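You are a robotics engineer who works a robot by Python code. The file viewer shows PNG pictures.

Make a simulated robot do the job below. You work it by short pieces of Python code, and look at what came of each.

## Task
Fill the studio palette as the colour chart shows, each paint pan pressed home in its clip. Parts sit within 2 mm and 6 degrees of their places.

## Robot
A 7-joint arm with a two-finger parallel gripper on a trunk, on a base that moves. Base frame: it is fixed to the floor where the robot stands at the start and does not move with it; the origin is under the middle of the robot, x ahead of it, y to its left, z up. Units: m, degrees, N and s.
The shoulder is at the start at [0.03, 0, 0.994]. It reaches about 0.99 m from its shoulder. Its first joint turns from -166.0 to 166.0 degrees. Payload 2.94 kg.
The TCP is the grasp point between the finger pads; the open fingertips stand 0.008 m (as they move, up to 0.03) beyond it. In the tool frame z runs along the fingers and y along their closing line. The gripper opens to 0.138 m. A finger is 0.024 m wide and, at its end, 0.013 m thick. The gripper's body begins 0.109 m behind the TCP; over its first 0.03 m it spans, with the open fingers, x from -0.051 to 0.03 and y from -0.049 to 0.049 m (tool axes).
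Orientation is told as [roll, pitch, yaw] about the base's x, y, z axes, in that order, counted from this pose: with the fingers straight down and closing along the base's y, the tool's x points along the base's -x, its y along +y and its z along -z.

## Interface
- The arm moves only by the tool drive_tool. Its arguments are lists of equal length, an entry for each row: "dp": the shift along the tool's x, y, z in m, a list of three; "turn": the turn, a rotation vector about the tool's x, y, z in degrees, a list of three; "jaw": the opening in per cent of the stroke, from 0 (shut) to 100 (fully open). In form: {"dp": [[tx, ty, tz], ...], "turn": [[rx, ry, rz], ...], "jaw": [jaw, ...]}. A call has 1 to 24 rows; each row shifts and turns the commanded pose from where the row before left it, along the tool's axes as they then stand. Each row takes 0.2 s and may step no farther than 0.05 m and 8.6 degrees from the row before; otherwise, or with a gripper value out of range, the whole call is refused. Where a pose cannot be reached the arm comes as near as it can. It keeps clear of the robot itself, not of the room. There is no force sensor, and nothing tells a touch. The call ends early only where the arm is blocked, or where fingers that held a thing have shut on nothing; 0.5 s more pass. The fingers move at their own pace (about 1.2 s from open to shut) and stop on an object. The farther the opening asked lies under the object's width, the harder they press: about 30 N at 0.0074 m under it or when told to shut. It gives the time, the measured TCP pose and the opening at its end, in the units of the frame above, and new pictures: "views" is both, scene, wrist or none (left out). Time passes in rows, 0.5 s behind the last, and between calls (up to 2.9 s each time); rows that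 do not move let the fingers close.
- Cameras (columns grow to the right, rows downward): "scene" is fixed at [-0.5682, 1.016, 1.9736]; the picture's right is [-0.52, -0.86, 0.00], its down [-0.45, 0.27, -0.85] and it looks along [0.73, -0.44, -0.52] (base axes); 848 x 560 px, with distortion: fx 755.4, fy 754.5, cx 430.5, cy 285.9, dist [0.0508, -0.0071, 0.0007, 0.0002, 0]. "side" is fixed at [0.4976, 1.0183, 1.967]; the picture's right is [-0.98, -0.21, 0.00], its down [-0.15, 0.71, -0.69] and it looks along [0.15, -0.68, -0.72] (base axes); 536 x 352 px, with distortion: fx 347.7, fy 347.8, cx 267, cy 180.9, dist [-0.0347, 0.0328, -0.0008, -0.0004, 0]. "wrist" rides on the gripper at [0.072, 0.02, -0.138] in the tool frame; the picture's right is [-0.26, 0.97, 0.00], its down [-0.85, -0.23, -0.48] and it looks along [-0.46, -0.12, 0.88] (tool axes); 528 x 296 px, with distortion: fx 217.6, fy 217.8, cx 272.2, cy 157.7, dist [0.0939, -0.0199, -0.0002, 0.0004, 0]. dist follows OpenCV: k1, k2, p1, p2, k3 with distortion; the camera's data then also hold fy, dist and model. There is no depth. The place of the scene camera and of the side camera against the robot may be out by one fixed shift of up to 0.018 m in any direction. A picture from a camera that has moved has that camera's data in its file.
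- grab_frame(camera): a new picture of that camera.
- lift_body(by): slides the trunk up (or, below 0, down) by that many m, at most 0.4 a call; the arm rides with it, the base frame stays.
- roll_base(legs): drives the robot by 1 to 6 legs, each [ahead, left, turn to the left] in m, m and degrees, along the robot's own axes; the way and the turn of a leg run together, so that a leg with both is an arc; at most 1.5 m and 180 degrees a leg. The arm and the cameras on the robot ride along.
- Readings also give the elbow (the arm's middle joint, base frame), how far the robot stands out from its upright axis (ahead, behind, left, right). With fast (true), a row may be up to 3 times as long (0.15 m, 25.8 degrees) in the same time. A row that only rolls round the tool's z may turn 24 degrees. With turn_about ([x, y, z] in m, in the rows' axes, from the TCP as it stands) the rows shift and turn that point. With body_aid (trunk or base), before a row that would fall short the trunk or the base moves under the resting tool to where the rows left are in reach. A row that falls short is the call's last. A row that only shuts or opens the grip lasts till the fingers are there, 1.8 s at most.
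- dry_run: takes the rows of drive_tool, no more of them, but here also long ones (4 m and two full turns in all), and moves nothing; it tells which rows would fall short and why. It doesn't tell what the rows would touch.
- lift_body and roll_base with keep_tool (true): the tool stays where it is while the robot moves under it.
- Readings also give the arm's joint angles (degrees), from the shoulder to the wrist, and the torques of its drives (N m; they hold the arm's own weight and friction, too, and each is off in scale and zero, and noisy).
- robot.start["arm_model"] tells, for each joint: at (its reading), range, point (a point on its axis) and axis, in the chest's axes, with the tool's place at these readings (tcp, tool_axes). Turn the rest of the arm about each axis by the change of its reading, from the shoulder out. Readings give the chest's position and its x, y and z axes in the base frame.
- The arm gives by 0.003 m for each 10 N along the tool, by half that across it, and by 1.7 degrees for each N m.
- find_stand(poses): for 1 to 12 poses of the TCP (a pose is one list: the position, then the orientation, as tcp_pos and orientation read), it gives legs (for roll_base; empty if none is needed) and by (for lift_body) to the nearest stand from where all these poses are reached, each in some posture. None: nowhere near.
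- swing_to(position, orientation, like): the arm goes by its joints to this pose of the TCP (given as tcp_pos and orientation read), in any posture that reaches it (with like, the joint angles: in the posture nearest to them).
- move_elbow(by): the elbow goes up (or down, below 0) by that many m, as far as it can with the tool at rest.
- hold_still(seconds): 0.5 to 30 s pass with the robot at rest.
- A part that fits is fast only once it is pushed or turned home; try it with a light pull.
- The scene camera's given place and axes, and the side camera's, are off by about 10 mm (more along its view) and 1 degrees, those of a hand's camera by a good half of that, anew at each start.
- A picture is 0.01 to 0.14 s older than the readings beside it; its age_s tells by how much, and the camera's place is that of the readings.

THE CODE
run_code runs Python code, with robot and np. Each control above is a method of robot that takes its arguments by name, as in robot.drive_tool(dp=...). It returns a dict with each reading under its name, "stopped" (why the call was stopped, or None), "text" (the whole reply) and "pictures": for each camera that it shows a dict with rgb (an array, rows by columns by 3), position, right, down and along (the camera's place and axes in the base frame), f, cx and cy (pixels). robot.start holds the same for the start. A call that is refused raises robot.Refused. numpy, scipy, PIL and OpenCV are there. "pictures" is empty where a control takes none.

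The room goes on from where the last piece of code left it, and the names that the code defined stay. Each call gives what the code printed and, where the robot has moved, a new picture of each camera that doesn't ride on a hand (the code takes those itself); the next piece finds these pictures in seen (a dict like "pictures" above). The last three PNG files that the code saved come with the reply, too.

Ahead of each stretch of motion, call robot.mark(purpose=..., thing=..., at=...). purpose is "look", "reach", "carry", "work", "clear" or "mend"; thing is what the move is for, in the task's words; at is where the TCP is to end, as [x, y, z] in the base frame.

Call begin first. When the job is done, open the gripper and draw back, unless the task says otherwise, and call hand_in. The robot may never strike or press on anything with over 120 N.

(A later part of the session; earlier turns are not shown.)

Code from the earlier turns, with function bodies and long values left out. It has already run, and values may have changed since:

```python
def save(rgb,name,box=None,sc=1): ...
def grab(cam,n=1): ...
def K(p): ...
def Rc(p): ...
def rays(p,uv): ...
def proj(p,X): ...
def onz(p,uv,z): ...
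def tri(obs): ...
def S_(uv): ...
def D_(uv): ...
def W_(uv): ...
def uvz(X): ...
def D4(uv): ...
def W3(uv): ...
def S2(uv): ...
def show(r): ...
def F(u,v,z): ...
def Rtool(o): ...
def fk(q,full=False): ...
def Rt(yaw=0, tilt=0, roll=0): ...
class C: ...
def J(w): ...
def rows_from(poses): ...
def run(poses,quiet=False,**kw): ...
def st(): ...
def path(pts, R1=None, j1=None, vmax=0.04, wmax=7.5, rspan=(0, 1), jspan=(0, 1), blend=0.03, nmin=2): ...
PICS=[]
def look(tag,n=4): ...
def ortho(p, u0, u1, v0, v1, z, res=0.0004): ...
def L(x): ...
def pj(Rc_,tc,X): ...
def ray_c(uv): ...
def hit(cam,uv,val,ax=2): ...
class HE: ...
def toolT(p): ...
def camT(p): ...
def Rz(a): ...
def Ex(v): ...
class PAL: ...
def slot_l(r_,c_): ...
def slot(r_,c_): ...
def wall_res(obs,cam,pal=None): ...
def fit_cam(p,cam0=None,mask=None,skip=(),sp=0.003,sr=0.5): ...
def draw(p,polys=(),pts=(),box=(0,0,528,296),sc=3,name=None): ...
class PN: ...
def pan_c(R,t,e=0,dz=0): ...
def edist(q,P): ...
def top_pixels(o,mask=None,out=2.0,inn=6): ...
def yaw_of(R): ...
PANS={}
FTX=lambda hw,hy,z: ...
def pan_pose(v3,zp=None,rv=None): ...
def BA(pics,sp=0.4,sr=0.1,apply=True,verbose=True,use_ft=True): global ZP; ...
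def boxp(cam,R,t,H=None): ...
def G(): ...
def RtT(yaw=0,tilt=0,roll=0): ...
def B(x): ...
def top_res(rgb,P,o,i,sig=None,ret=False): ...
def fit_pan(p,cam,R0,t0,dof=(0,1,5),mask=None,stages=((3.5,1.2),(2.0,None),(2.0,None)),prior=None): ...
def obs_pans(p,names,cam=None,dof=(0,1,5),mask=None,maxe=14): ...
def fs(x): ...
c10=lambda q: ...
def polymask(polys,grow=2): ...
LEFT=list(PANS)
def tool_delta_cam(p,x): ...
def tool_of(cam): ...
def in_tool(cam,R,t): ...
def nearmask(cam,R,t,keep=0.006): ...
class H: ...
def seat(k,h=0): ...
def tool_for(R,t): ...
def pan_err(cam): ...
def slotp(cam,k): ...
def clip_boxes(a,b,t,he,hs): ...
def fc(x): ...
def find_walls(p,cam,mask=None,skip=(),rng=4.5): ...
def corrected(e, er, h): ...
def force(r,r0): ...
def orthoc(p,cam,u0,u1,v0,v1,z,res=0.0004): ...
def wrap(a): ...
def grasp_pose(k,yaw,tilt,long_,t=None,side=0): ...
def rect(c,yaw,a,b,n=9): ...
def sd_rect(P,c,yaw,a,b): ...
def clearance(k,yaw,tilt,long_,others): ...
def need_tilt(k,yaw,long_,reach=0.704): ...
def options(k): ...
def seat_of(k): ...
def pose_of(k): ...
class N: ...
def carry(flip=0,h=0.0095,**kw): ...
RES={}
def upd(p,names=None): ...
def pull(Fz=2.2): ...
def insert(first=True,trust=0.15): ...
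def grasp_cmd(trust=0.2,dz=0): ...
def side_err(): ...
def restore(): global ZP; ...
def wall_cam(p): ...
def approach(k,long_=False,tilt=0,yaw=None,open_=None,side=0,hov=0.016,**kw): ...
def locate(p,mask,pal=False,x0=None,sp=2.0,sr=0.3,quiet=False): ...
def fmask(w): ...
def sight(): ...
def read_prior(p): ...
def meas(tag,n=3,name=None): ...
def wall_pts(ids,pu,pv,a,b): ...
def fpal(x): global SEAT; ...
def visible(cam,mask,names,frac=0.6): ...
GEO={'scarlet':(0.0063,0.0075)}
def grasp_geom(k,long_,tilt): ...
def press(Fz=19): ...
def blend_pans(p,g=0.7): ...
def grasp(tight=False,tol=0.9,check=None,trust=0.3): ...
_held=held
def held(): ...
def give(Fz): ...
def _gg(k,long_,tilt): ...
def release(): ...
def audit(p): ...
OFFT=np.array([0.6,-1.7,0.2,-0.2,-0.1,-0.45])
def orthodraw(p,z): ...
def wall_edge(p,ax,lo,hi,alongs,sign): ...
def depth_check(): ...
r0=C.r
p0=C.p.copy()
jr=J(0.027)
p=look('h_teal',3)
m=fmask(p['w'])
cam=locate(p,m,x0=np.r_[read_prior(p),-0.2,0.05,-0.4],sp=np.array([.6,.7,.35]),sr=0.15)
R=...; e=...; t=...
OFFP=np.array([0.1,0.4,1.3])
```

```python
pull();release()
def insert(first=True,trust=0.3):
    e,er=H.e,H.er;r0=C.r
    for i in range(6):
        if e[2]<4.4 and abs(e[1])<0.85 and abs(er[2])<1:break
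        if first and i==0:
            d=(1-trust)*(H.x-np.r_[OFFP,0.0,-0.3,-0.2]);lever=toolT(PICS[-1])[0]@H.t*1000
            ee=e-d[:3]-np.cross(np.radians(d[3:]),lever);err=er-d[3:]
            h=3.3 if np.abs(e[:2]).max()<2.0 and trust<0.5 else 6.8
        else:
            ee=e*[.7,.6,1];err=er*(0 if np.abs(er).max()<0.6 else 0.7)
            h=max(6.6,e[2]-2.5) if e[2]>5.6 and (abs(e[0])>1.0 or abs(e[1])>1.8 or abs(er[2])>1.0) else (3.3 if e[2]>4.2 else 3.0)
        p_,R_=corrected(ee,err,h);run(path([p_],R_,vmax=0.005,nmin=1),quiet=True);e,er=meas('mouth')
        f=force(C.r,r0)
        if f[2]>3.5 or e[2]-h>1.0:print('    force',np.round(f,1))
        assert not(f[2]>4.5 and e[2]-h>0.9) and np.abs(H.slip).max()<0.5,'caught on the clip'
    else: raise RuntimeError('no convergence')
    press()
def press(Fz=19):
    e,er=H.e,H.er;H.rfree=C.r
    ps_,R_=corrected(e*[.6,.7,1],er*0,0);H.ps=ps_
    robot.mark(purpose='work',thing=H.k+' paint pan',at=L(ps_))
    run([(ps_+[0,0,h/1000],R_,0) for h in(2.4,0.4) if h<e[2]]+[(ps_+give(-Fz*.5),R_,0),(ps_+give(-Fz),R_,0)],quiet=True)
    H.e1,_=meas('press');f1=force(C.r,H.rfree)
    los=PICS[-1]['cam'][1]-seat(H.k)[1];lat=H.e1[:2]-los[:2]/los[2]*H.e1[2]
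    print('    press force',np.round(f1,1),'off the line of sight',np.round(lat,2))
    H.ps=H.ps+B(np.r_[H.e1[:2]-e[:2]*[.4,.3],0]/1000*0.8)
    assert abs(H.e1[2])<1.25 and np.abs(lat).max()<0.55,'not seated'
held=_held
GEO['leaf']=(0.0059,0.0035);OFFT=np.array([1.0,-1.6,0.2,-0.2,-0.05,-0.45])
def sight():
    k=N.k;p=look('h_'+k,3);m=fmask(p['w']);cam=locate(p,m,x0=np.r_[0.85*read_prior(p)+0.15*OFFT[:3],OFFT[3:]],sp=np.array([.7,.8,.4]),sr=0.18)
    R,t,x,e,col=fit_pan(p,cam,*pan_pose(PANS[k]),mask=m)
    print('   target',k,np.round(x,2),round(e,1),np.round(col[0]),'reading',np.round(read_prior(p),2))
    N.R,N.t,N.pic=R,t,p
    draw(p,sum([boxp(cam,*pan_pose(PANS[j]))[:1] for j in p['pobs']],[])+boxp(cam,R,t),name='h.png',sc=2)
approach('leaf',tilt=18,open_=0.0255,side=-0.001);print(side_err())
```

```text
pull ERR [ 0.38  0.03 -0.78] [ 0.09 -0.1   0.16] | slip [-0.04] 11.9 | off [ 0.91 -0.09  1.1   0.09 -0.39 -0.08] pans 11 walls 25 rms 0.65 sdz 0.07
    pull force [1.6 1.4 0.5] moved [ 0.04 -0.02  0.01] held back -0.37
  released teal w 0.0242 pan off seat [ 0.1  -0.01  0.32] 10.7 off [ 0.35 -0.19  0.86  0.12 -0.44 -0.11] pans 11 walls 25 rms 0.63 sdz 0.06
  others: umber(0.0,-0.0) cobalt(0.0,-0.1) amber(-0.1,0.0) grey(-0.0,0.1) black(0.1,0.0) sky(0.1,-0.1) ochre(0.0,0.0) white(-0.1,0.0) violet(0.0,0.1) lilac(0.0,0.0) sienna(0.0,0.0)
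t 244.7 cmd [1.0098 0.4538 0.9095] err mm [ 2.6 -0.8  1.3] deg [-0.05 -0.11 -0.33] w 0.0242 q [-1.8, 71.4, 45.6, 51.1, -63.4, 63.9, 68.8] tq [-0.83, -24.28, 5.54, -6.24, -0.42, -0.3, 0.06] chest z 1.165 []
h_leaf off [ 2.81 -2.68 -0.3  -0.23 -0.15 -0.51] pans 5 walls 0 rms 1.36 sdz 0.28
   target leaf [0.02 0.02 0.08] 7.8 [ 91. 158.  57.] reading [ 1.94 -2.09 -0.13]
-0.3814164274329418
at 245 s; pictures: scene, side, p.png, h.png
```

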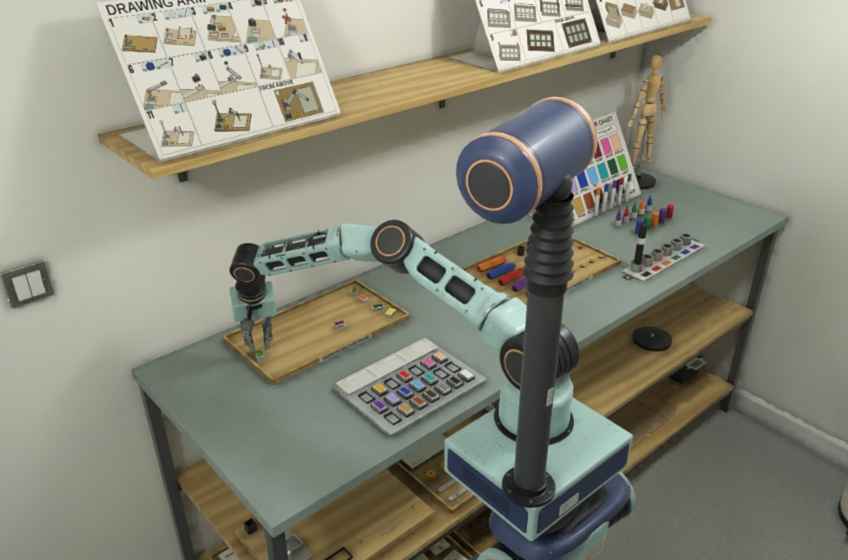

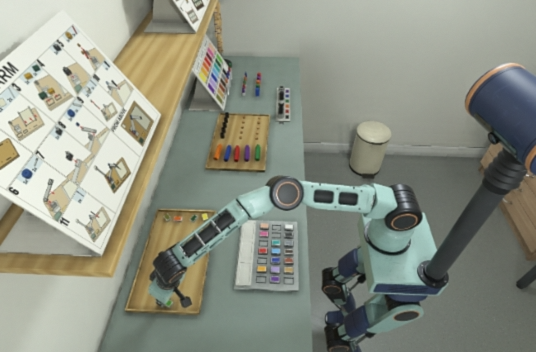

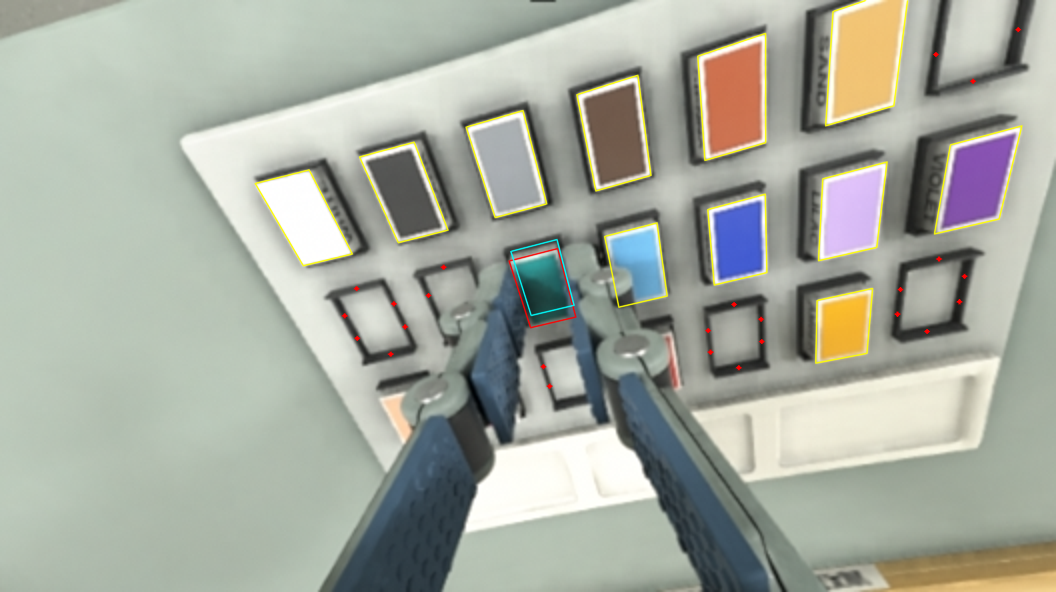

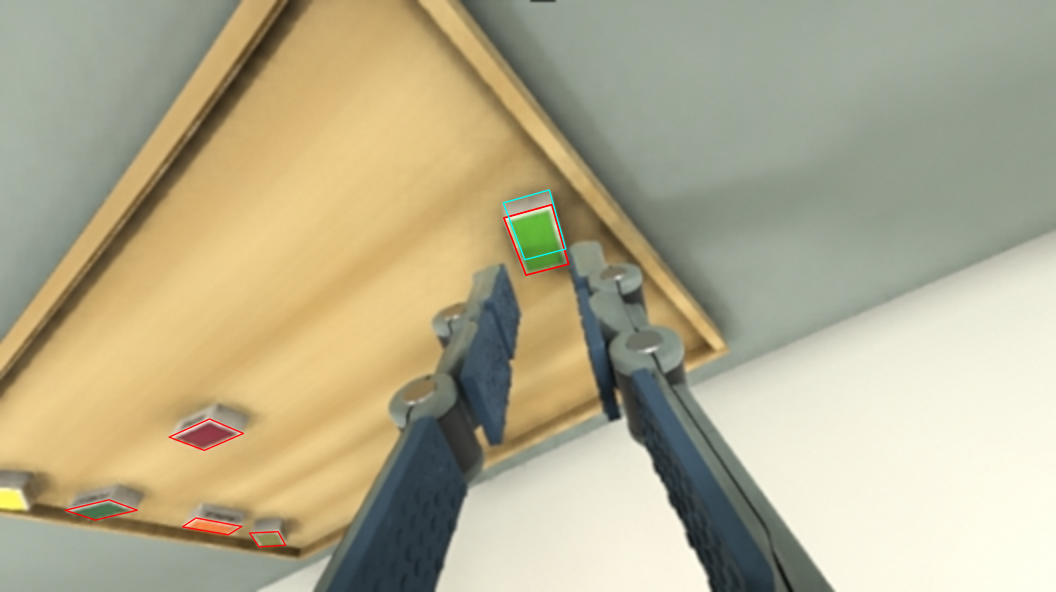

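```python
N.side=-0.0005
_bp=blend_pans
def blend_pans(p,g=0.7):
    q=dict(p);q['pobs']={k:v for k,v in p['pobs'].items() if np.linalg.norm(pan_pose(PANS[k])[1]-p['cam'][1])<0.25};_bp(q,g)
grasp(tight=True,trust=0.6,tol=1.0);carry();
```

```text
h_leaf off [ 2.78 -2.8  -0.03 -0.4  -0.28 -0.55] pans 5 walls 0 rms 0.85 sdz 0.24
   target leaf [ 0.01 -0.02 -0.22] 8.7 [ 81. 139.  52.] reading [ 1.94 -2.32 -0.13]
   side err -0.26
g_leaf off [ 3.57 -2.57  0.46 -0.14 -0.1  -0.42] pans 4 walls 0 rms 0.92 sdz 0.30
   held leaf w 0.0189 off [ 3.15 -2.28  0.36 -0.18 -0.13 -0.36] prior [ 2.75 -2.16  0.47] fit shift [0.64] [0.08] 8.1 in tool [ 7.44 -0.22 25.83] corner depth 5.57
t 250.9 cmd [0.6635 0.1326 0.9069] err mm [ 0.8 -0.9  2. ] deg [ 0.22  0.03 -0.07] w 0.0189 q [69.1, 29.9, 48.0, 140.1, -79.8, 13.5, 49.6] tq [-0.89, -10.87, 3.08, -3.76, -0.22, -0.38, 0.06] chest z 1.164 []
  over ERR [-0.01 -1.49  9.66] [ 0.06 -0.19 -0.23] | slip [0.02] 10.2 | off [ 0.   -1.11  1.46  0.06 -0.19 -0.23] pans 8 walls 14 rms 0.66 sdz 0.16
at 251 s; pictures: scene, side, h.png, g.png, p.png
```

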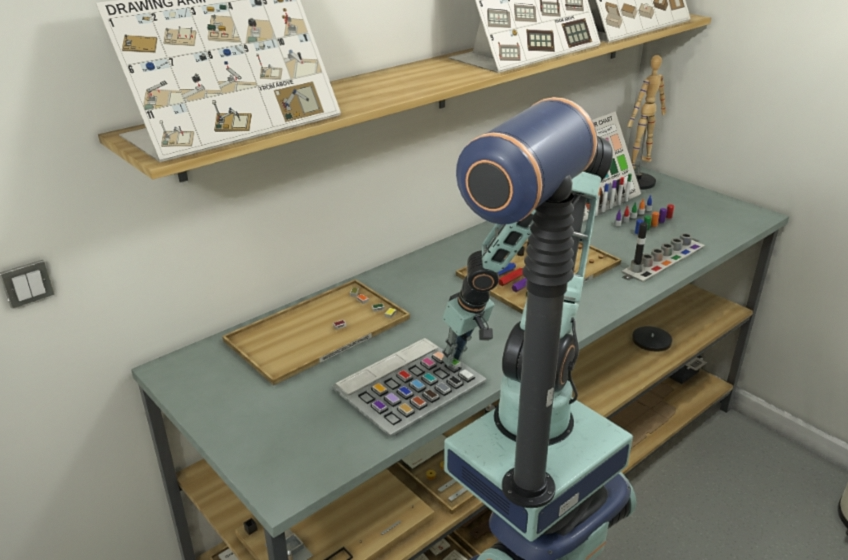

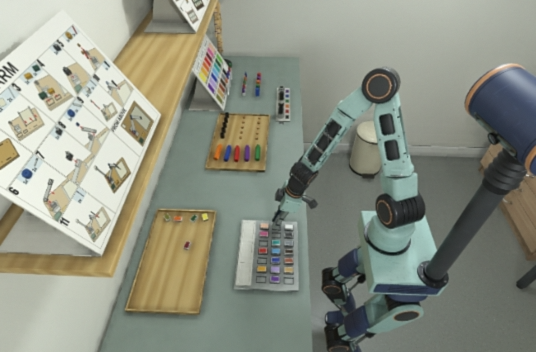

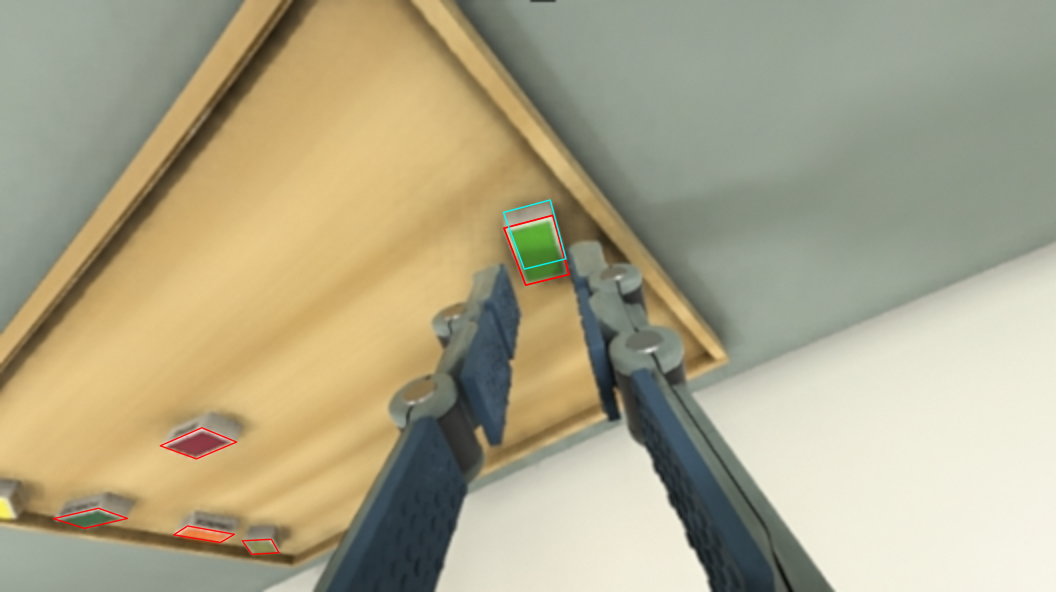

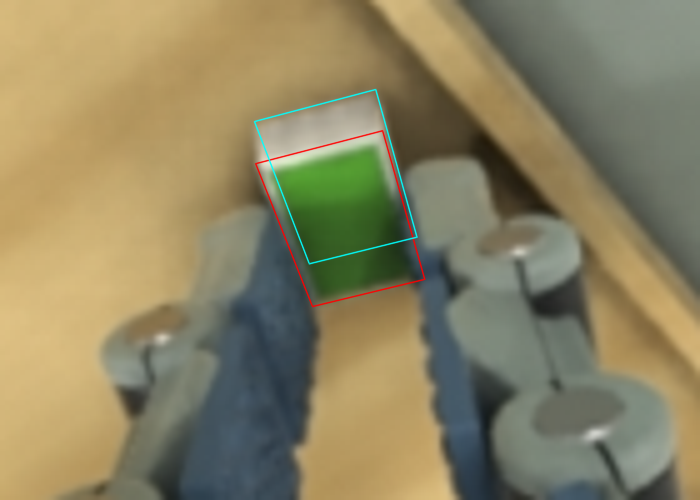

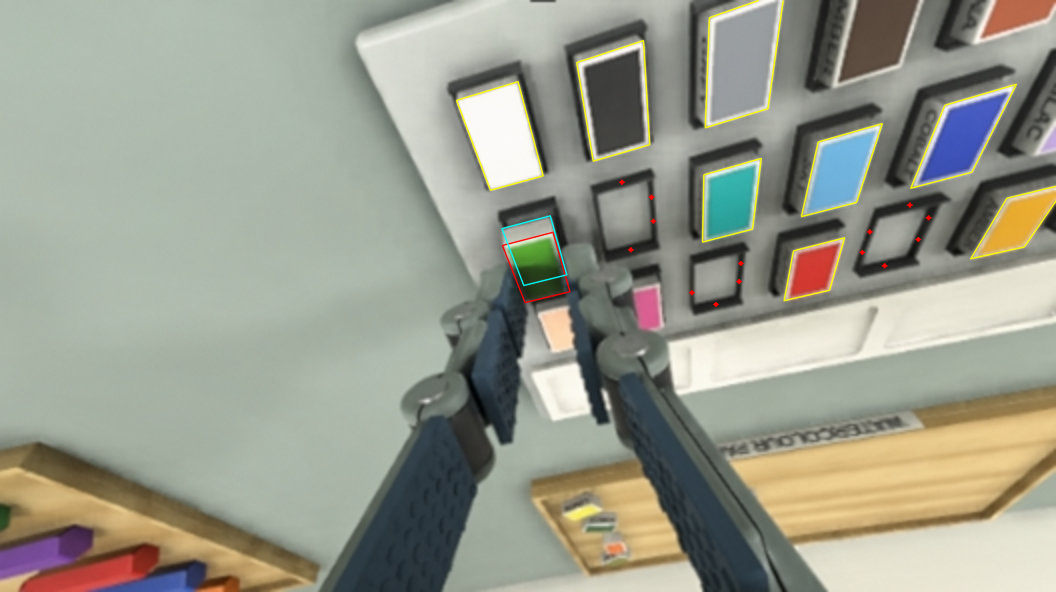

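```python
insert(trust=0.45);pull();release()
OFFT=np.array([0.9,-1.6,0.2,-0.2,-0.05,-0.45])
approach('wine');print(side_err())
grasp();carry();
```

```text
mouth ERR [-0.21 -0.6   2.93] [ 0.06 -0.14 -0.26] | slip [-0.03] 10.4 | off [-0.21 -0.9   1.    0.08 -0.39 -0.47] pans 8 walls 14 rms 0.62 sdz 0.16
  press ERR [-0.39 -0.04  0.45] [-0.07 -0.38 -0.24] | slip [0.05] 10.8 | off [-1.13 -0.7   6.88 -0.05 -0.64 -0.45] pans 8 walls 14 rms 0.63 sdz 0.15
    press force [-2.3 -0.6 19.1] off the line of sight [-0.02 -0.11]
  pull ERR [-0.43 -0.14  1.66] [ 0.01 -0.21 -0.23] | slip [0.06] 10.7 | off [-0.32 -0.94  1.83  0.03 -0.46 -0.45] pans 8 walls 14 rms 0.62 sdz 0.16
    pull force [-1.9  0.1  5.1] moved [-0.04 -0.09  1.2 ] held back 0.83
Traceback (most recent call last):
  File "code94", line 2, in <module>
    insert(trust=0.45);pull();release()
                       ~~~~^^
  File "code42", line 8, in pull
    assert np.abs(e2-H.e1).max()<0.2,'came up'
           ^^^^^^^^^^^^^^^^^^^^^^^^^
AssertionError: came up
at 254 s; pictures: scene, side, p.png
```

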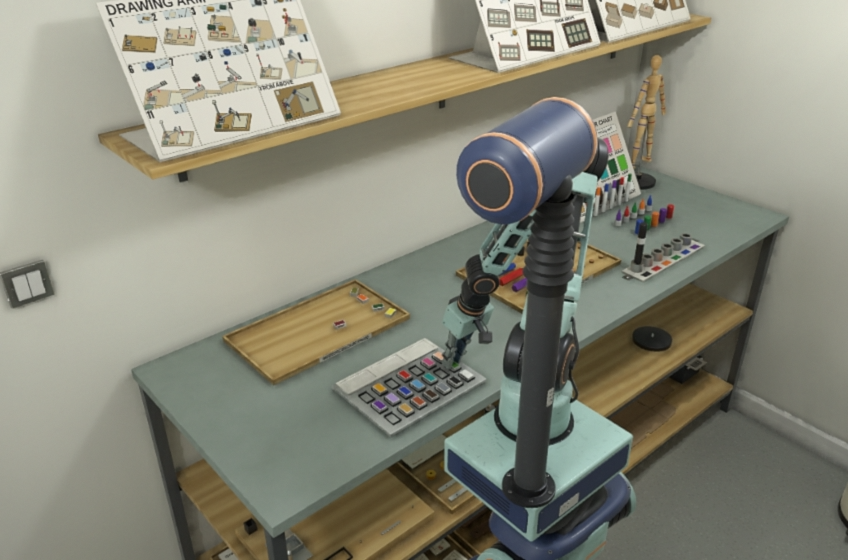

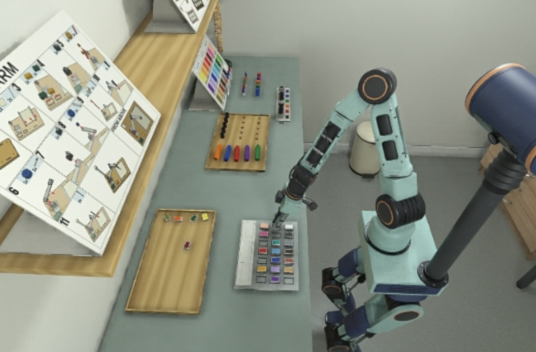

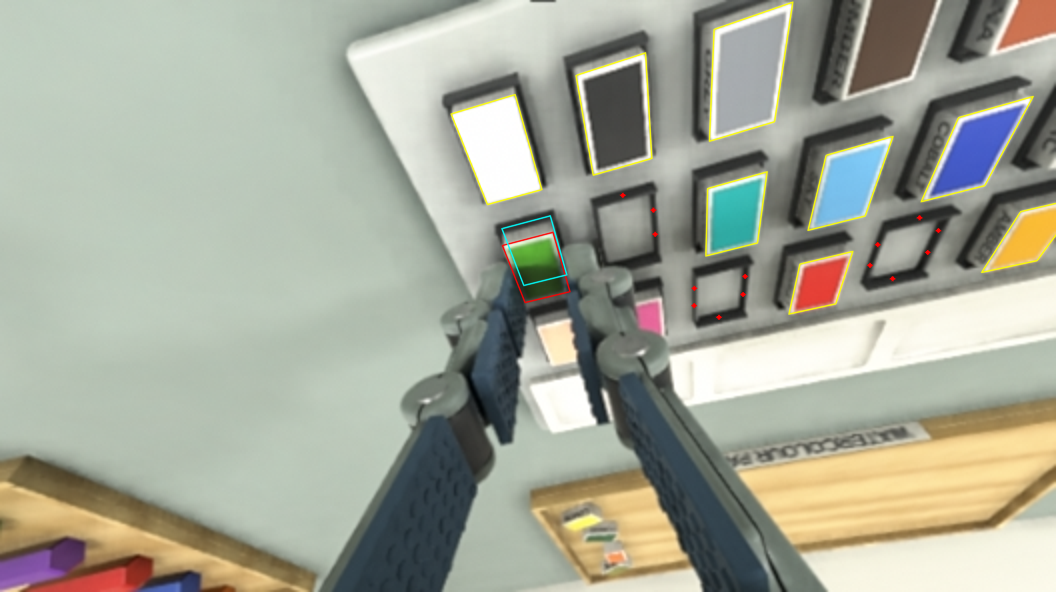

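```python
def redo():
    # the seat just felt tells where the pan really is in the hand
    Q=toolT(PICS[-1])[0];H.t=H.t-Q.T@(PAL.R@H.e1/1000)
    robot.mark(purpose='mend',thing=H.k+' paint pan',at=L(H.ps))
    run(path([C.p+[0,0,0.0070]],vmax=0.006),quiet=True)
    meas('over');insert(trust=0.49)
pull.__defaults__=(1.0,)
OFFP=np.array([-0.1,-0.6,1.4]);redo();pull();release()
```

```text
over ERR [0.74 0.2  7.95] [-0.   -0.21 -0.23] | slip [0.04] 10.5 | off [ 0.45 -0.64  1.57  0.02 -0.47 -0.44] pans 8 walls 15 rms 0.71 sdz 0.17
  mouth ERR [-0.06  0.45  3.02] [-0.35  0.11  0.23] | slip [-0.02] 10.6 | off [ 0.16 -0.01  1.21 -0.33 -0.27 -0.08] pans 8 walls 13 rms 0.58 sdz 0.16
  press ERR [ 0.02 -0.06 -0.03] [-0.2  -0.28  0.1 ] | slip [0.01] 10.4 | off [-0.47 -0.27  6.61 -0.19 -0.66 -0.22] pans 8 walls 14 rms 0.64 sdz 0.15
    press force [-2.4 -0.1 18.2] off the line of sight [-0.01 -0.05]
  pull ERR [0.06 0.34 1.18] [-0.18 -0.01  0.11] | slip [-0.04] 10.1 | off [ 0.17  0.27  2.13 -0.17 -0.39 -0.21] pans 9 walls 14 rms 0.61 sdz 0.11
    pull force [-0.6  0.1  1.2] moved [0.03 0.39 1.21] held back 0.92
Traceback (most recent call last):
  File "code95", line 9, in <module>
    OFFP=np.array([-0.1,-0.6,1.4]);redo();pull();release()
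                                          ~~~~^^
  File "code42", line 8, in pull
    assert np.abs(e2-H.e1).max()<0.2,'came up'
           ^^^^^^^^^^^^^^^^^^^^^^^^^
AssertionError: came up
at 259 s; pictures: scene, side, p.png
```

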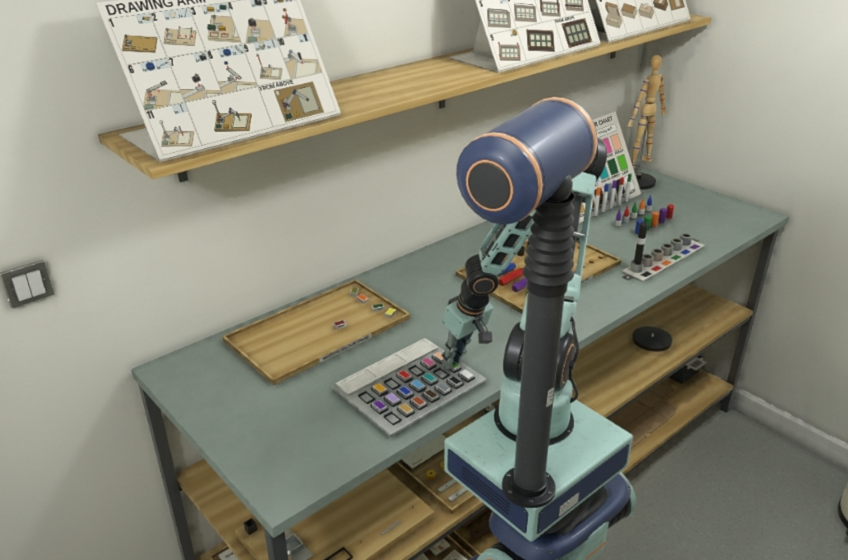

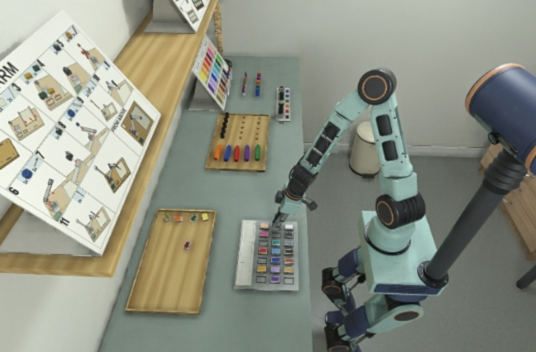

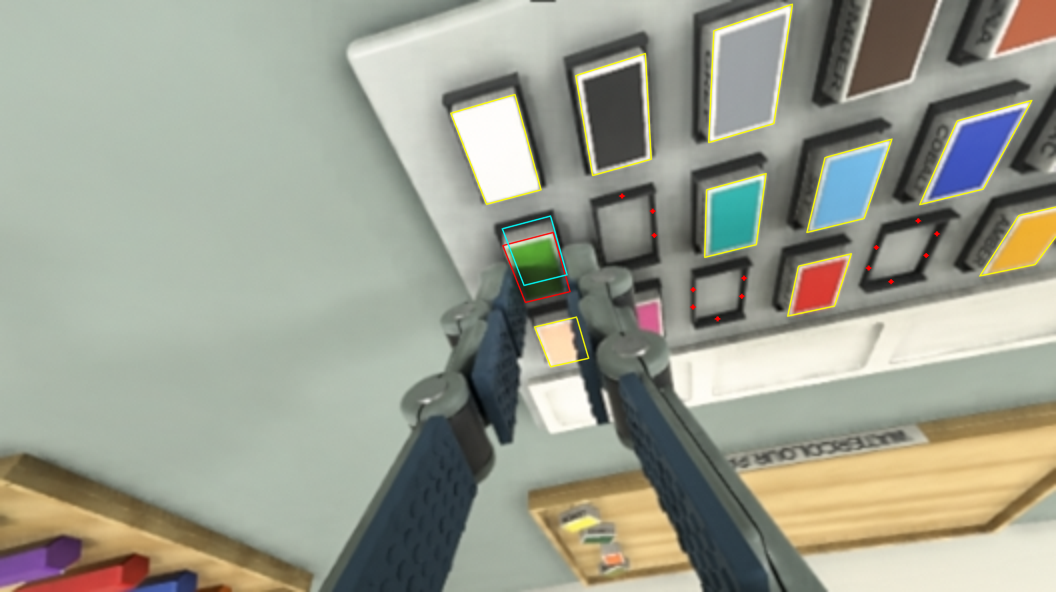

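```python
def pull(Fz=1.0,offz=None):
    adj=0 if offz is None else (H.x[2]-offz)/1000
    H.ps=H.ps+[0,0,adj]
    run(path([H.ps+[0,0,H.e1[2]/1000]+give(Fz)],vmax=0.004,nmin=1),quiet=True)
    e2,_=meas('pull',name='p.png');f2=force(C.r,H.rfree)
    lag=PICS[-1]['x'][2]-H.x[2]
    print('    pull force',np.round(f2,1),'moved',np.round(e2-H.e1,2),'held back',round(lag,2));RES[H.k]=(H.e1,e2,f2,lag)
    assert np.abs(e2-H.e1).max()<0.2,'came up'
OFFP=np.array([0.1,-0.3,1.4]);redo();pull(1.0,offz=2.0);release()
```

```text
over ERR [-0.34 -0.12  7.97] [-0.2  -0.02  0.09] | slip [0.02] 10.9 | off [-0.21 -0.22  1.89 -0.19 -0.4  -0.23] pans 8 walls 14 rms 0.66 sdz 0.17
  mouth ERR [ 0.27 -0.81  3.59] [-0.19  0.01  0.08] | slip [-0.02] 11.3 | off [ 0.22 -0.98  1.93 -0.28 -0.34 -0.14] pans 8 walls 14 rms 0.57 sdz 0.16
  press ERR [ 0.01 -0.   -0.01] [-0.27 -0.32  0.14] | slip [0.02] 10.4 | off [-0.53 -0.71  7.35 -0.36 -0.67 -0.08] pans 8 walls 14 rms 0.64 sdz 0.15
    press force [ 0.6 -0.7 16.9] off the line of sight [ 0. -0.]
  pull ERR [ 0.01 -0.03  0.01] [-0.22 -0.16  0.11] | slip [0.01] 9.8 | off [ 0.15 -0.95  1.73 -0.31 -0.5  -0.11] pans 8 walls 14 rms 0.66 sdz 0.15
    pull force [ 1.7  0.5 -1.1] moved [-0.   -0.03  0.02] held back -0.19
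  released leaf w 0.0288 pan off seat [-0.02 -0.08 -0.06] 11.4 off [-0.6  -0.53  2.23 -0.32 -0.45 -0.06] pans 9 walls 14 rms 0.60 sdz 0.11
  others: cobalt(-0.0,-0.0) amber(0.0,0.0) grey(0.0,0.0) black(0.0,-0.1) sky(-0.0,0.1) white(-0.0,0.1) scarlet(0.0,-0.0) peach(0.1,0.1) teal(0.0,-0.0)
at 263 s; pictures: scene, side, p.png
```

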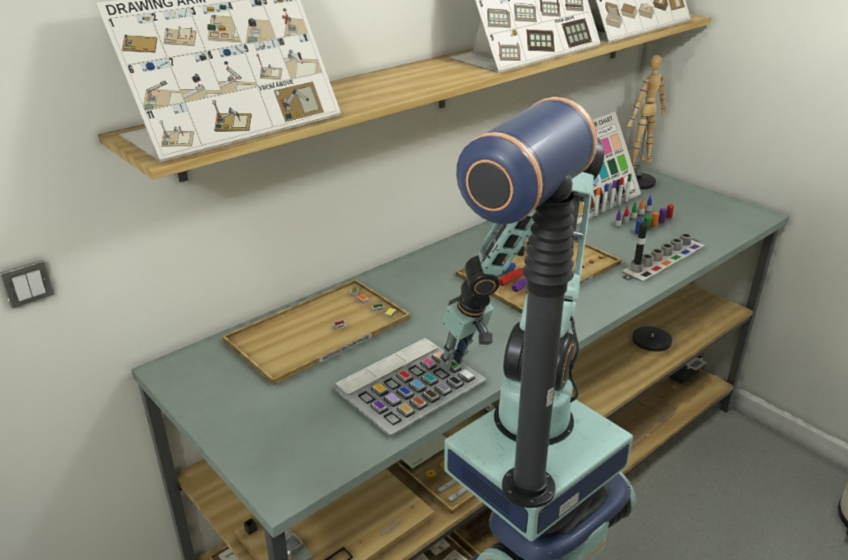

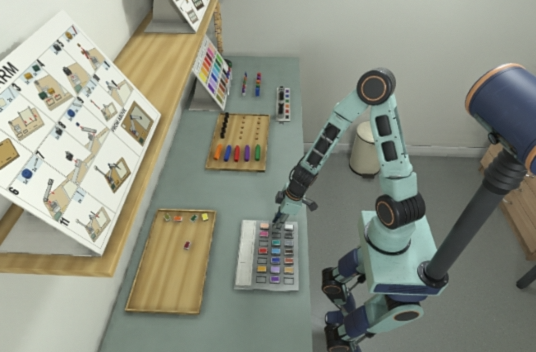

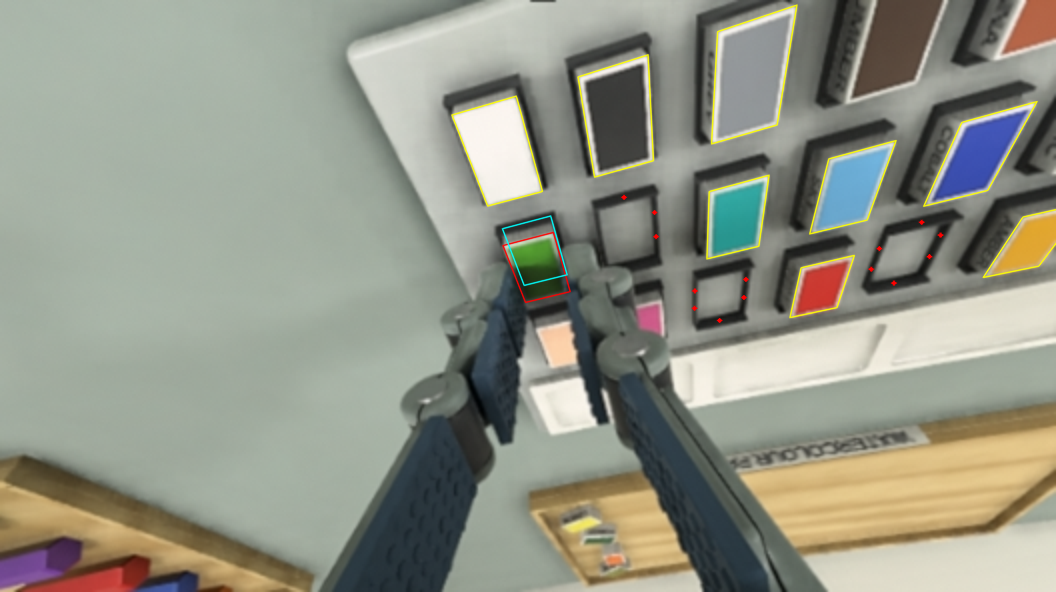

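```python
for k in LEFT: print(k,options(k))
print(OFFP,OFFT)
```

```text
wine [('short', 79, 0.0, [('front', 55.8), ('front', 87.2)]), ('long', -11, 0.0, [('front', 71.5), ('front', 62.9)])]
olive [('short', -50, 29.0, [('back', 15.9), ('orange', 6.4)]), ('long', 40, 44.5, [('orange', 7.0), ('right', 8.5)])]
orange [('short', 1, 12.5, [('olive', 14.8), ('olive', 15.2)])]
forest [('short', 66, 1.5, [('lemon', 9.5), ('right', 13.0)]), ('long', -24, 0.5, [('orange', 25.6), ('right', 2.8)])]
lemon [('short', -67, 0.0, [('forest', 3.5), ('right', 5.7)]), ('long', 23, 0.0, [('front', 12.2), ('right', -5.2)])]
[ 0.1 -0.3  1.4] [ 1.   -1.6   0.2  -0.2  -0.05 -0.45]
at 263 s; pictures: none, as the robot has not moved
```

```python
OFFP=np.array([0.1,0.6,1.4])
approach('orange',tilt=12.5,open_=0.029); print(side_err())
```

```text
t 266.5 cmd [1.0471 0.112  0.9086] err mm [-1.   0.2  1.9] deg [-0.26  0.07 -0.07] w 0.0288 q [25.4, 79.5, 54.0, 32.4, -53.9, 68.6, 0.2] tq [-0.27, -25.06, 4.47, -5.14, -0.15, -0.51, 0.08] chest z 1.1645 []
h_orange off [-0.82 -2.46  0.62 -0.22  0.08 -0.34] pans 3 walls 0 rms 0.31 sdz 0.23
   target orange [-0.    0.07 -0.24] 9.4 [176.  90.  43.] reading [-1.09 -0.96  1.08]
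-1.114767411281093
at 266 s; pictures: scene, side, h.png
```

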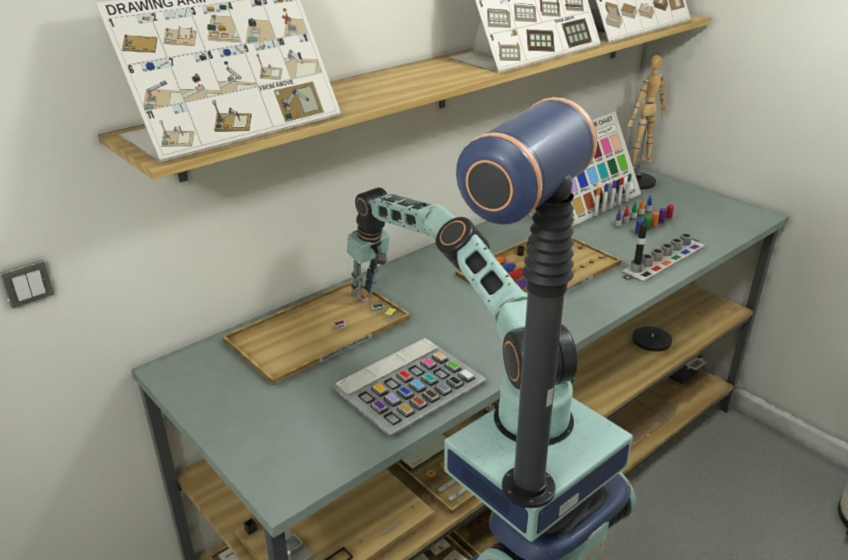

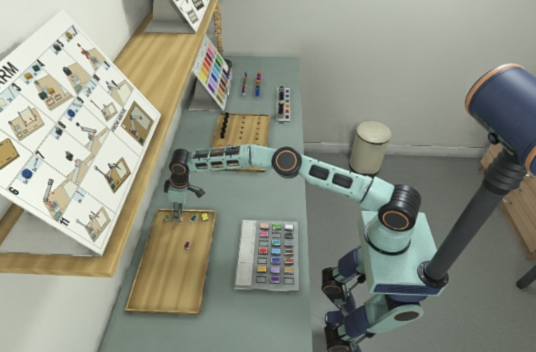

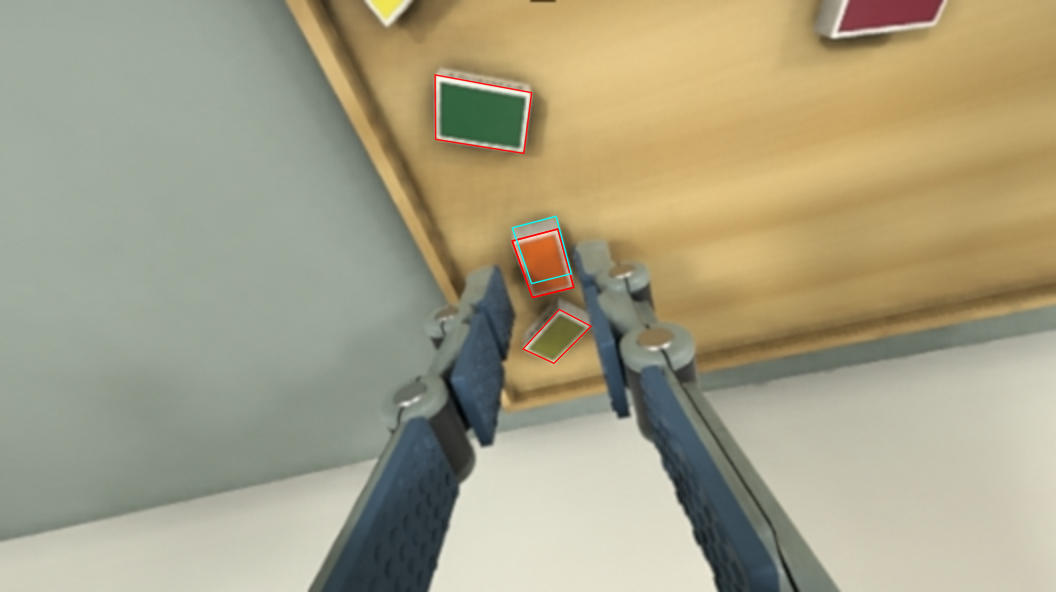

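```python
grasp(); carry()
```

```text
g_orange off [-1.37 -2.91  0.66 -0.23 -0.08 -0.54] pans 2 walls 0 rms 0.18 sdz 0.20
   held orange w 0.0194 off [-1.36 -2.91  0.6  -0.22 -0.06 -0.53] prior [-0.33 -2.15  0.54] fit shift [0.16] [0.13] 9.3 in tool [-1.1  -0.22 26.54] corner depth 6.43
t 271.4 cmd [0.7046 0.2809 0.9055] err mm [ 1.   1.4 -0.2] deg [-0.07  0.23 -0.15] w 0.0194 q [39.6, 33.5, 48.5, 133.5, -71.2, 26.3, 67.3] tq [-0.74, -12.03, 4.38, -3.84, -0.27, -0.24, 0.02] chest z 1.1642 []
  over ERR [0.77 0.55 7.69] [-0.15 -0.22 -0.03] | slip [0.01] 10.4 | off [ 0.77  1.22 -0.44 -0.15 -0.22 -0.03] pans 11 walls 17 rms 0.60 sdz 0.07
at 271 s; pictures: scene, side, g.png, p.png
```

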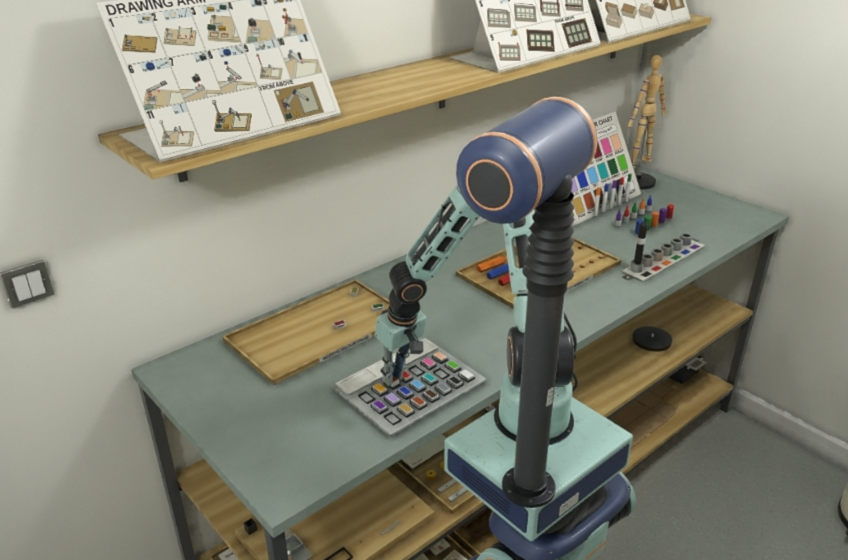

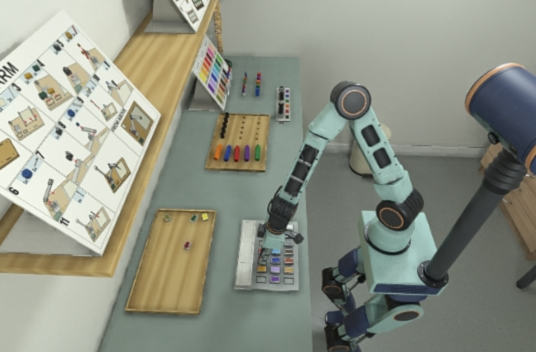

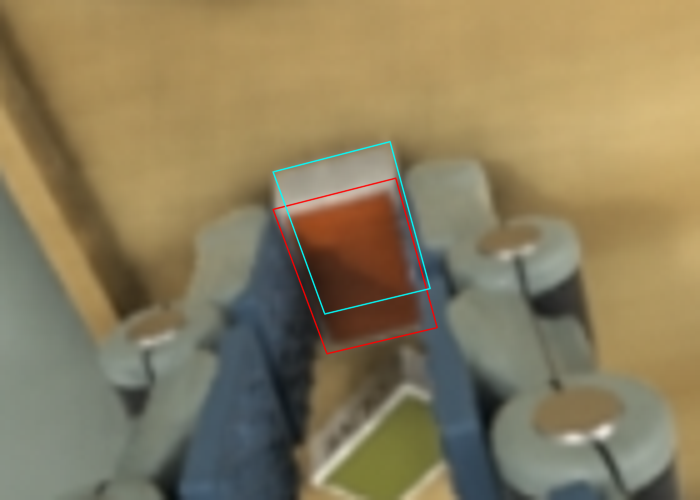

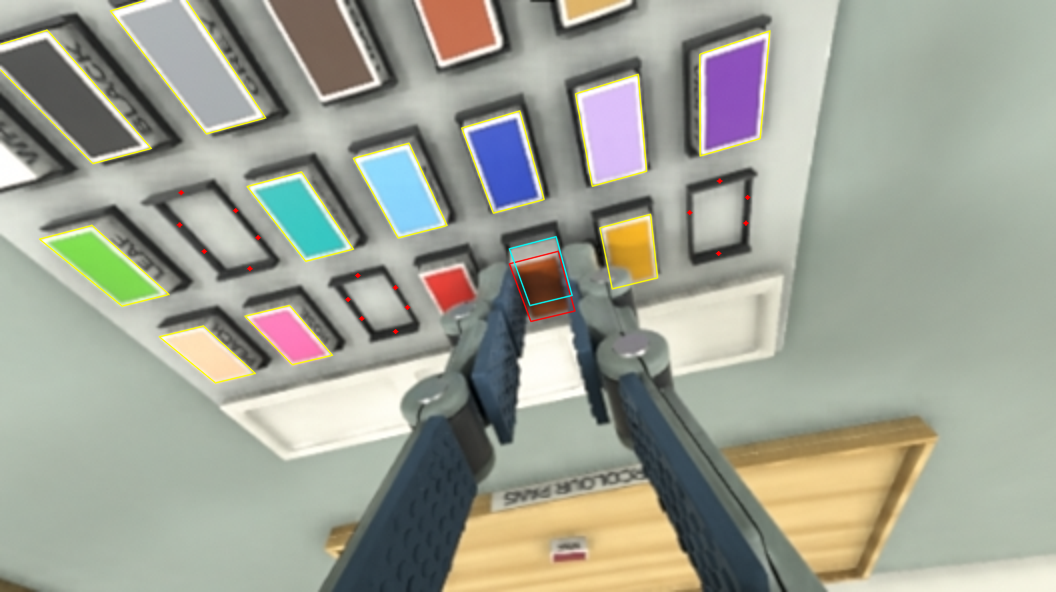

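```python
insert(trust=0.3); pull(1.0,offz=max(H.x[2],1.6)); release()
```

```text
mouth ERR [-0.22 -1.61  3.58] [-0.16 -0.26  0.  ] | slip [-0.05] 10.8 | off [-0.03 -0.75  1.1  -0.21 -0.54 -0.14] pans 11 walls 18 rms 0.58 sdz 0.06
  mouth ERR [ 0.19 -1.02  3.59] [-0.18 -0.24  0.01] | slip [-0.06] 11.2 | off [ 0.23 -1.12  1.69 -0.23 -0.52 -0.14] pans 11 walls 18 rms 0.56 sdz 0.06
  mouth ERR [ 0.15 -0.46  2.39] [-0.13 -0.22 -0.03] | slip [-0.07] 10.8 | off [ 0.34 -1.2   1.08 -0.17 -0.49 -0.17] pans 11 walls 18 rms 0.60 sdz 0.07
  press ERR [-0.07  0.11  0.21] [-0.29 -0.58 -0.  ] | slip [-0.01] 10.3 | off [-0.31 -0.88  6.81 -0.34 -0.85 -0.15] pans 11 walls 18 rms 0.63 sdz 0.06
    press force [-2.  -3.  16.7] off the line of sight [0.08 0.08]
  pull ERR [-0.04  0.08  0.2 ] [-0.28 -0.46  0.  ] | slip [-0.] 10.4 | off [ 0.25 -1.11  1.26 -0.32 -0.74 -0.14] pans 11 walls 18 rms 0.64 sdz 0.07
    pull force [-1.6 -1.9  4. ] moved [ 0.03 -0.03 -0.01] held back 0.18
  released orange w 0.0239 pan off seat [-0.02  0.12 -0.24] 9.4 off [ 0.94 -0.2   1.43 -0.01 -0.38 -0.14] pans 10 walls 18 rms 0.64 sdz 0.07
  others: cobalt(-0.0,0.0) grey(0.1,-0.0) black(0.1,-0.1) sky(-0.0,0.0) rose(-0.1,-0.0) peach(-0.2,0.1) violet(0.0,0.1) lilac(-0.0,-0.1) teal(-0.0,0.0) leaf(-0.0,-0.0)
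at 276 s; pictures: scene, side, p.png
```

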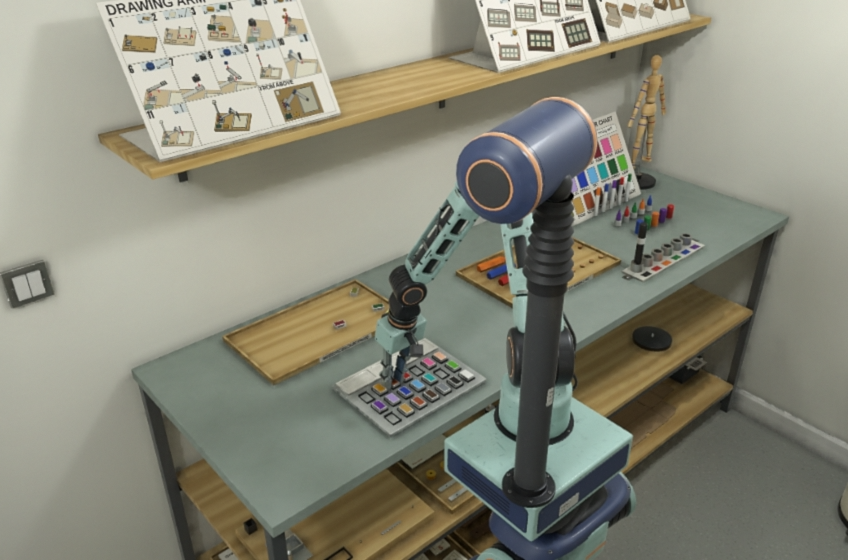

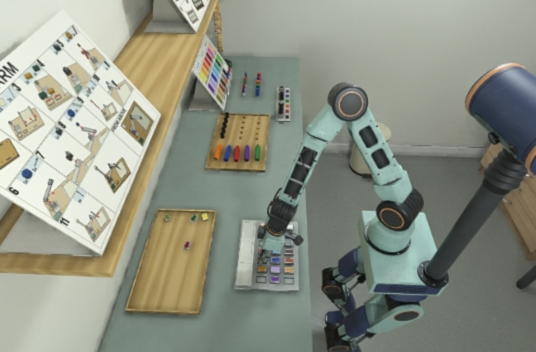

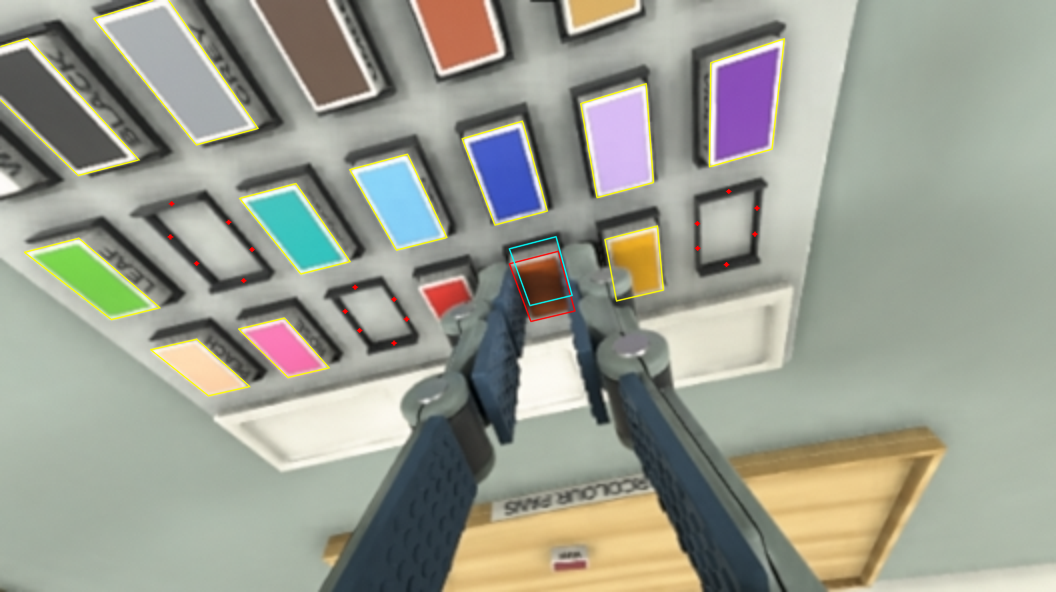

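```python
OFFP=np.array([0.2,-0.3,1.3]); OFFT[:3]=[0.4,-1.9,0.3]
approach('wine',tilt=0,open_=0.029); print(side_err())
```

```text
t 279.1 cmd [0.9919 0.232  0.9068] err mm [ 0.8 -1.1  1.2] deg [ 0.25  0.14 -0.29] w 0.0292 q [20.1, 78.3, 59.9, 40.6, -59.2, 80.5, -64.1] tq [-0.38, -24.31, 5.43, -4.29, -0.15, -0.08, 0.08] chest z 1.165 []
h_wine off [-0.87 -2.18 -0.69 -0.08  0.06 -0.59] pans 2 walls 0 rms 0.20 sdz 0.34
   target wine [ 0.01  0.02 -0.1 ] 7.3 [102.  53.  56.] reading [-0.06 -2.21  0.48]
1.1782149382520326
at 279 s; pictures: scene, side, h.png
```

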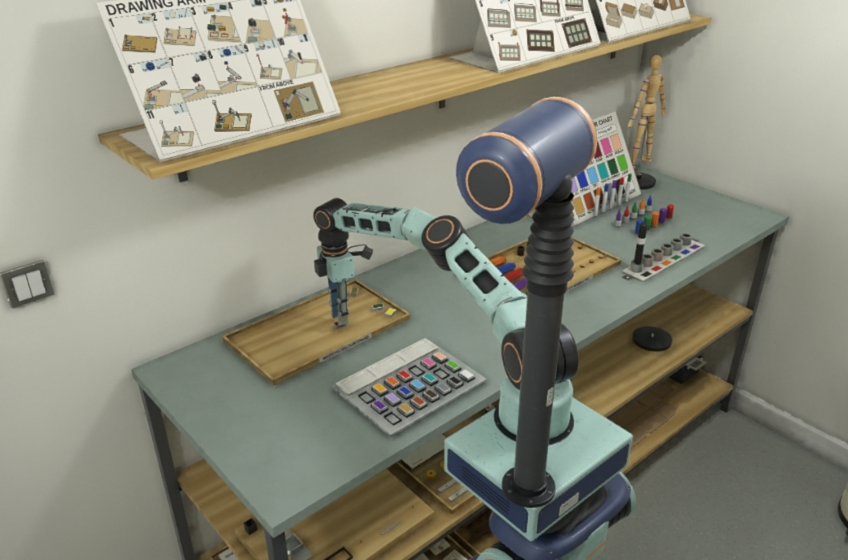

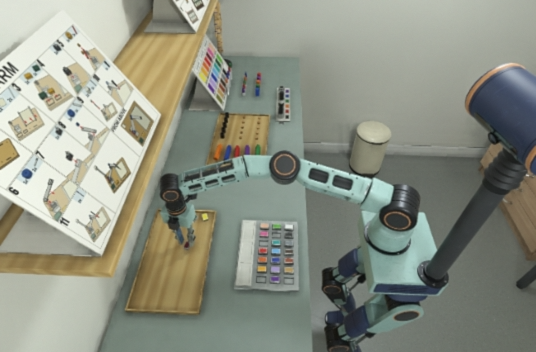

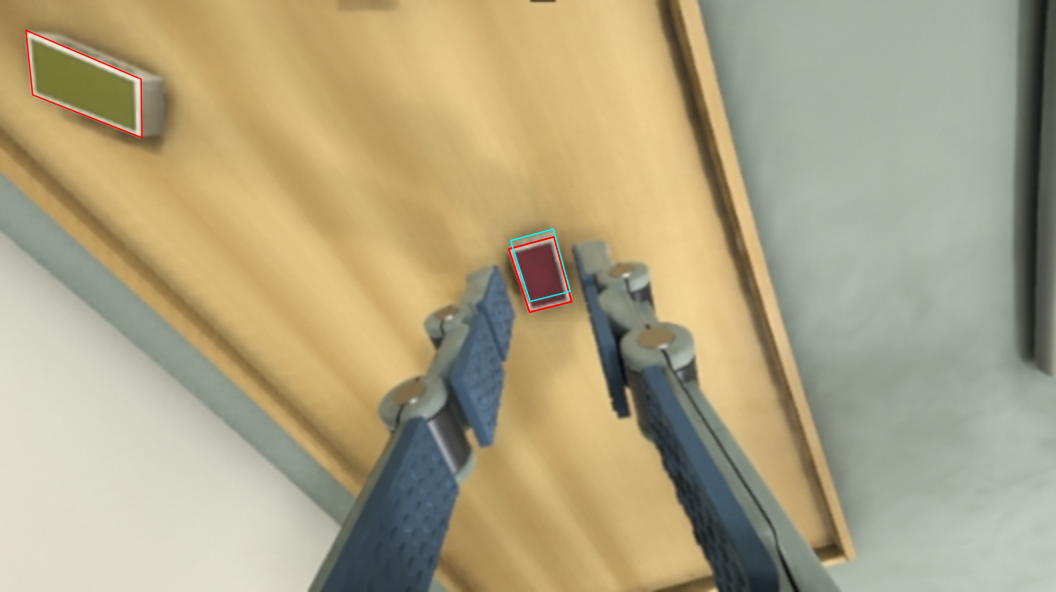

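```python
grasp(); carry()
```

```text
g_wine off [ 0.5  -2.62  0.08 -0.16 -0.02 -0.49] pans 0 walls 0 rms 0.00 sdz 0.35
   held wine w 0.0192 off [ 0.46 -2.95  0.04 -0.17 -0.02 -0.49] prior [ 0.5  -2.62  0.08] fit shift [0.38] [0.03] 9.2 in tool [-1.   -0.22 23.97] corner depth 6.26
t 284.2 cmd [0.7104 0.2076 0.904 ] err mm [0.6 2.1 4.1] deg [ 0.13 -0.23 -0.33] w 0.0192 q [53.1, 43.8, 55.7, 120.9, -53.9, 44.9, 37.9] tq [-1.02, -12.88, 5.68, -4.55, -0.1, 0.03, -0.03] chest z 1.165 []
  over ERR [ 0.55  0.46 10.43] [ 0.02 -0.22 -0.4 ] | slip [0.1] 9.6 | off [ 0.66  0.16  2.23  0.02 -0.22 -0.4 ] pans 11 walls 11 rms 0.91 sdz 0.09
at 284 s; pictures: scene, side, g.png, p.png
```

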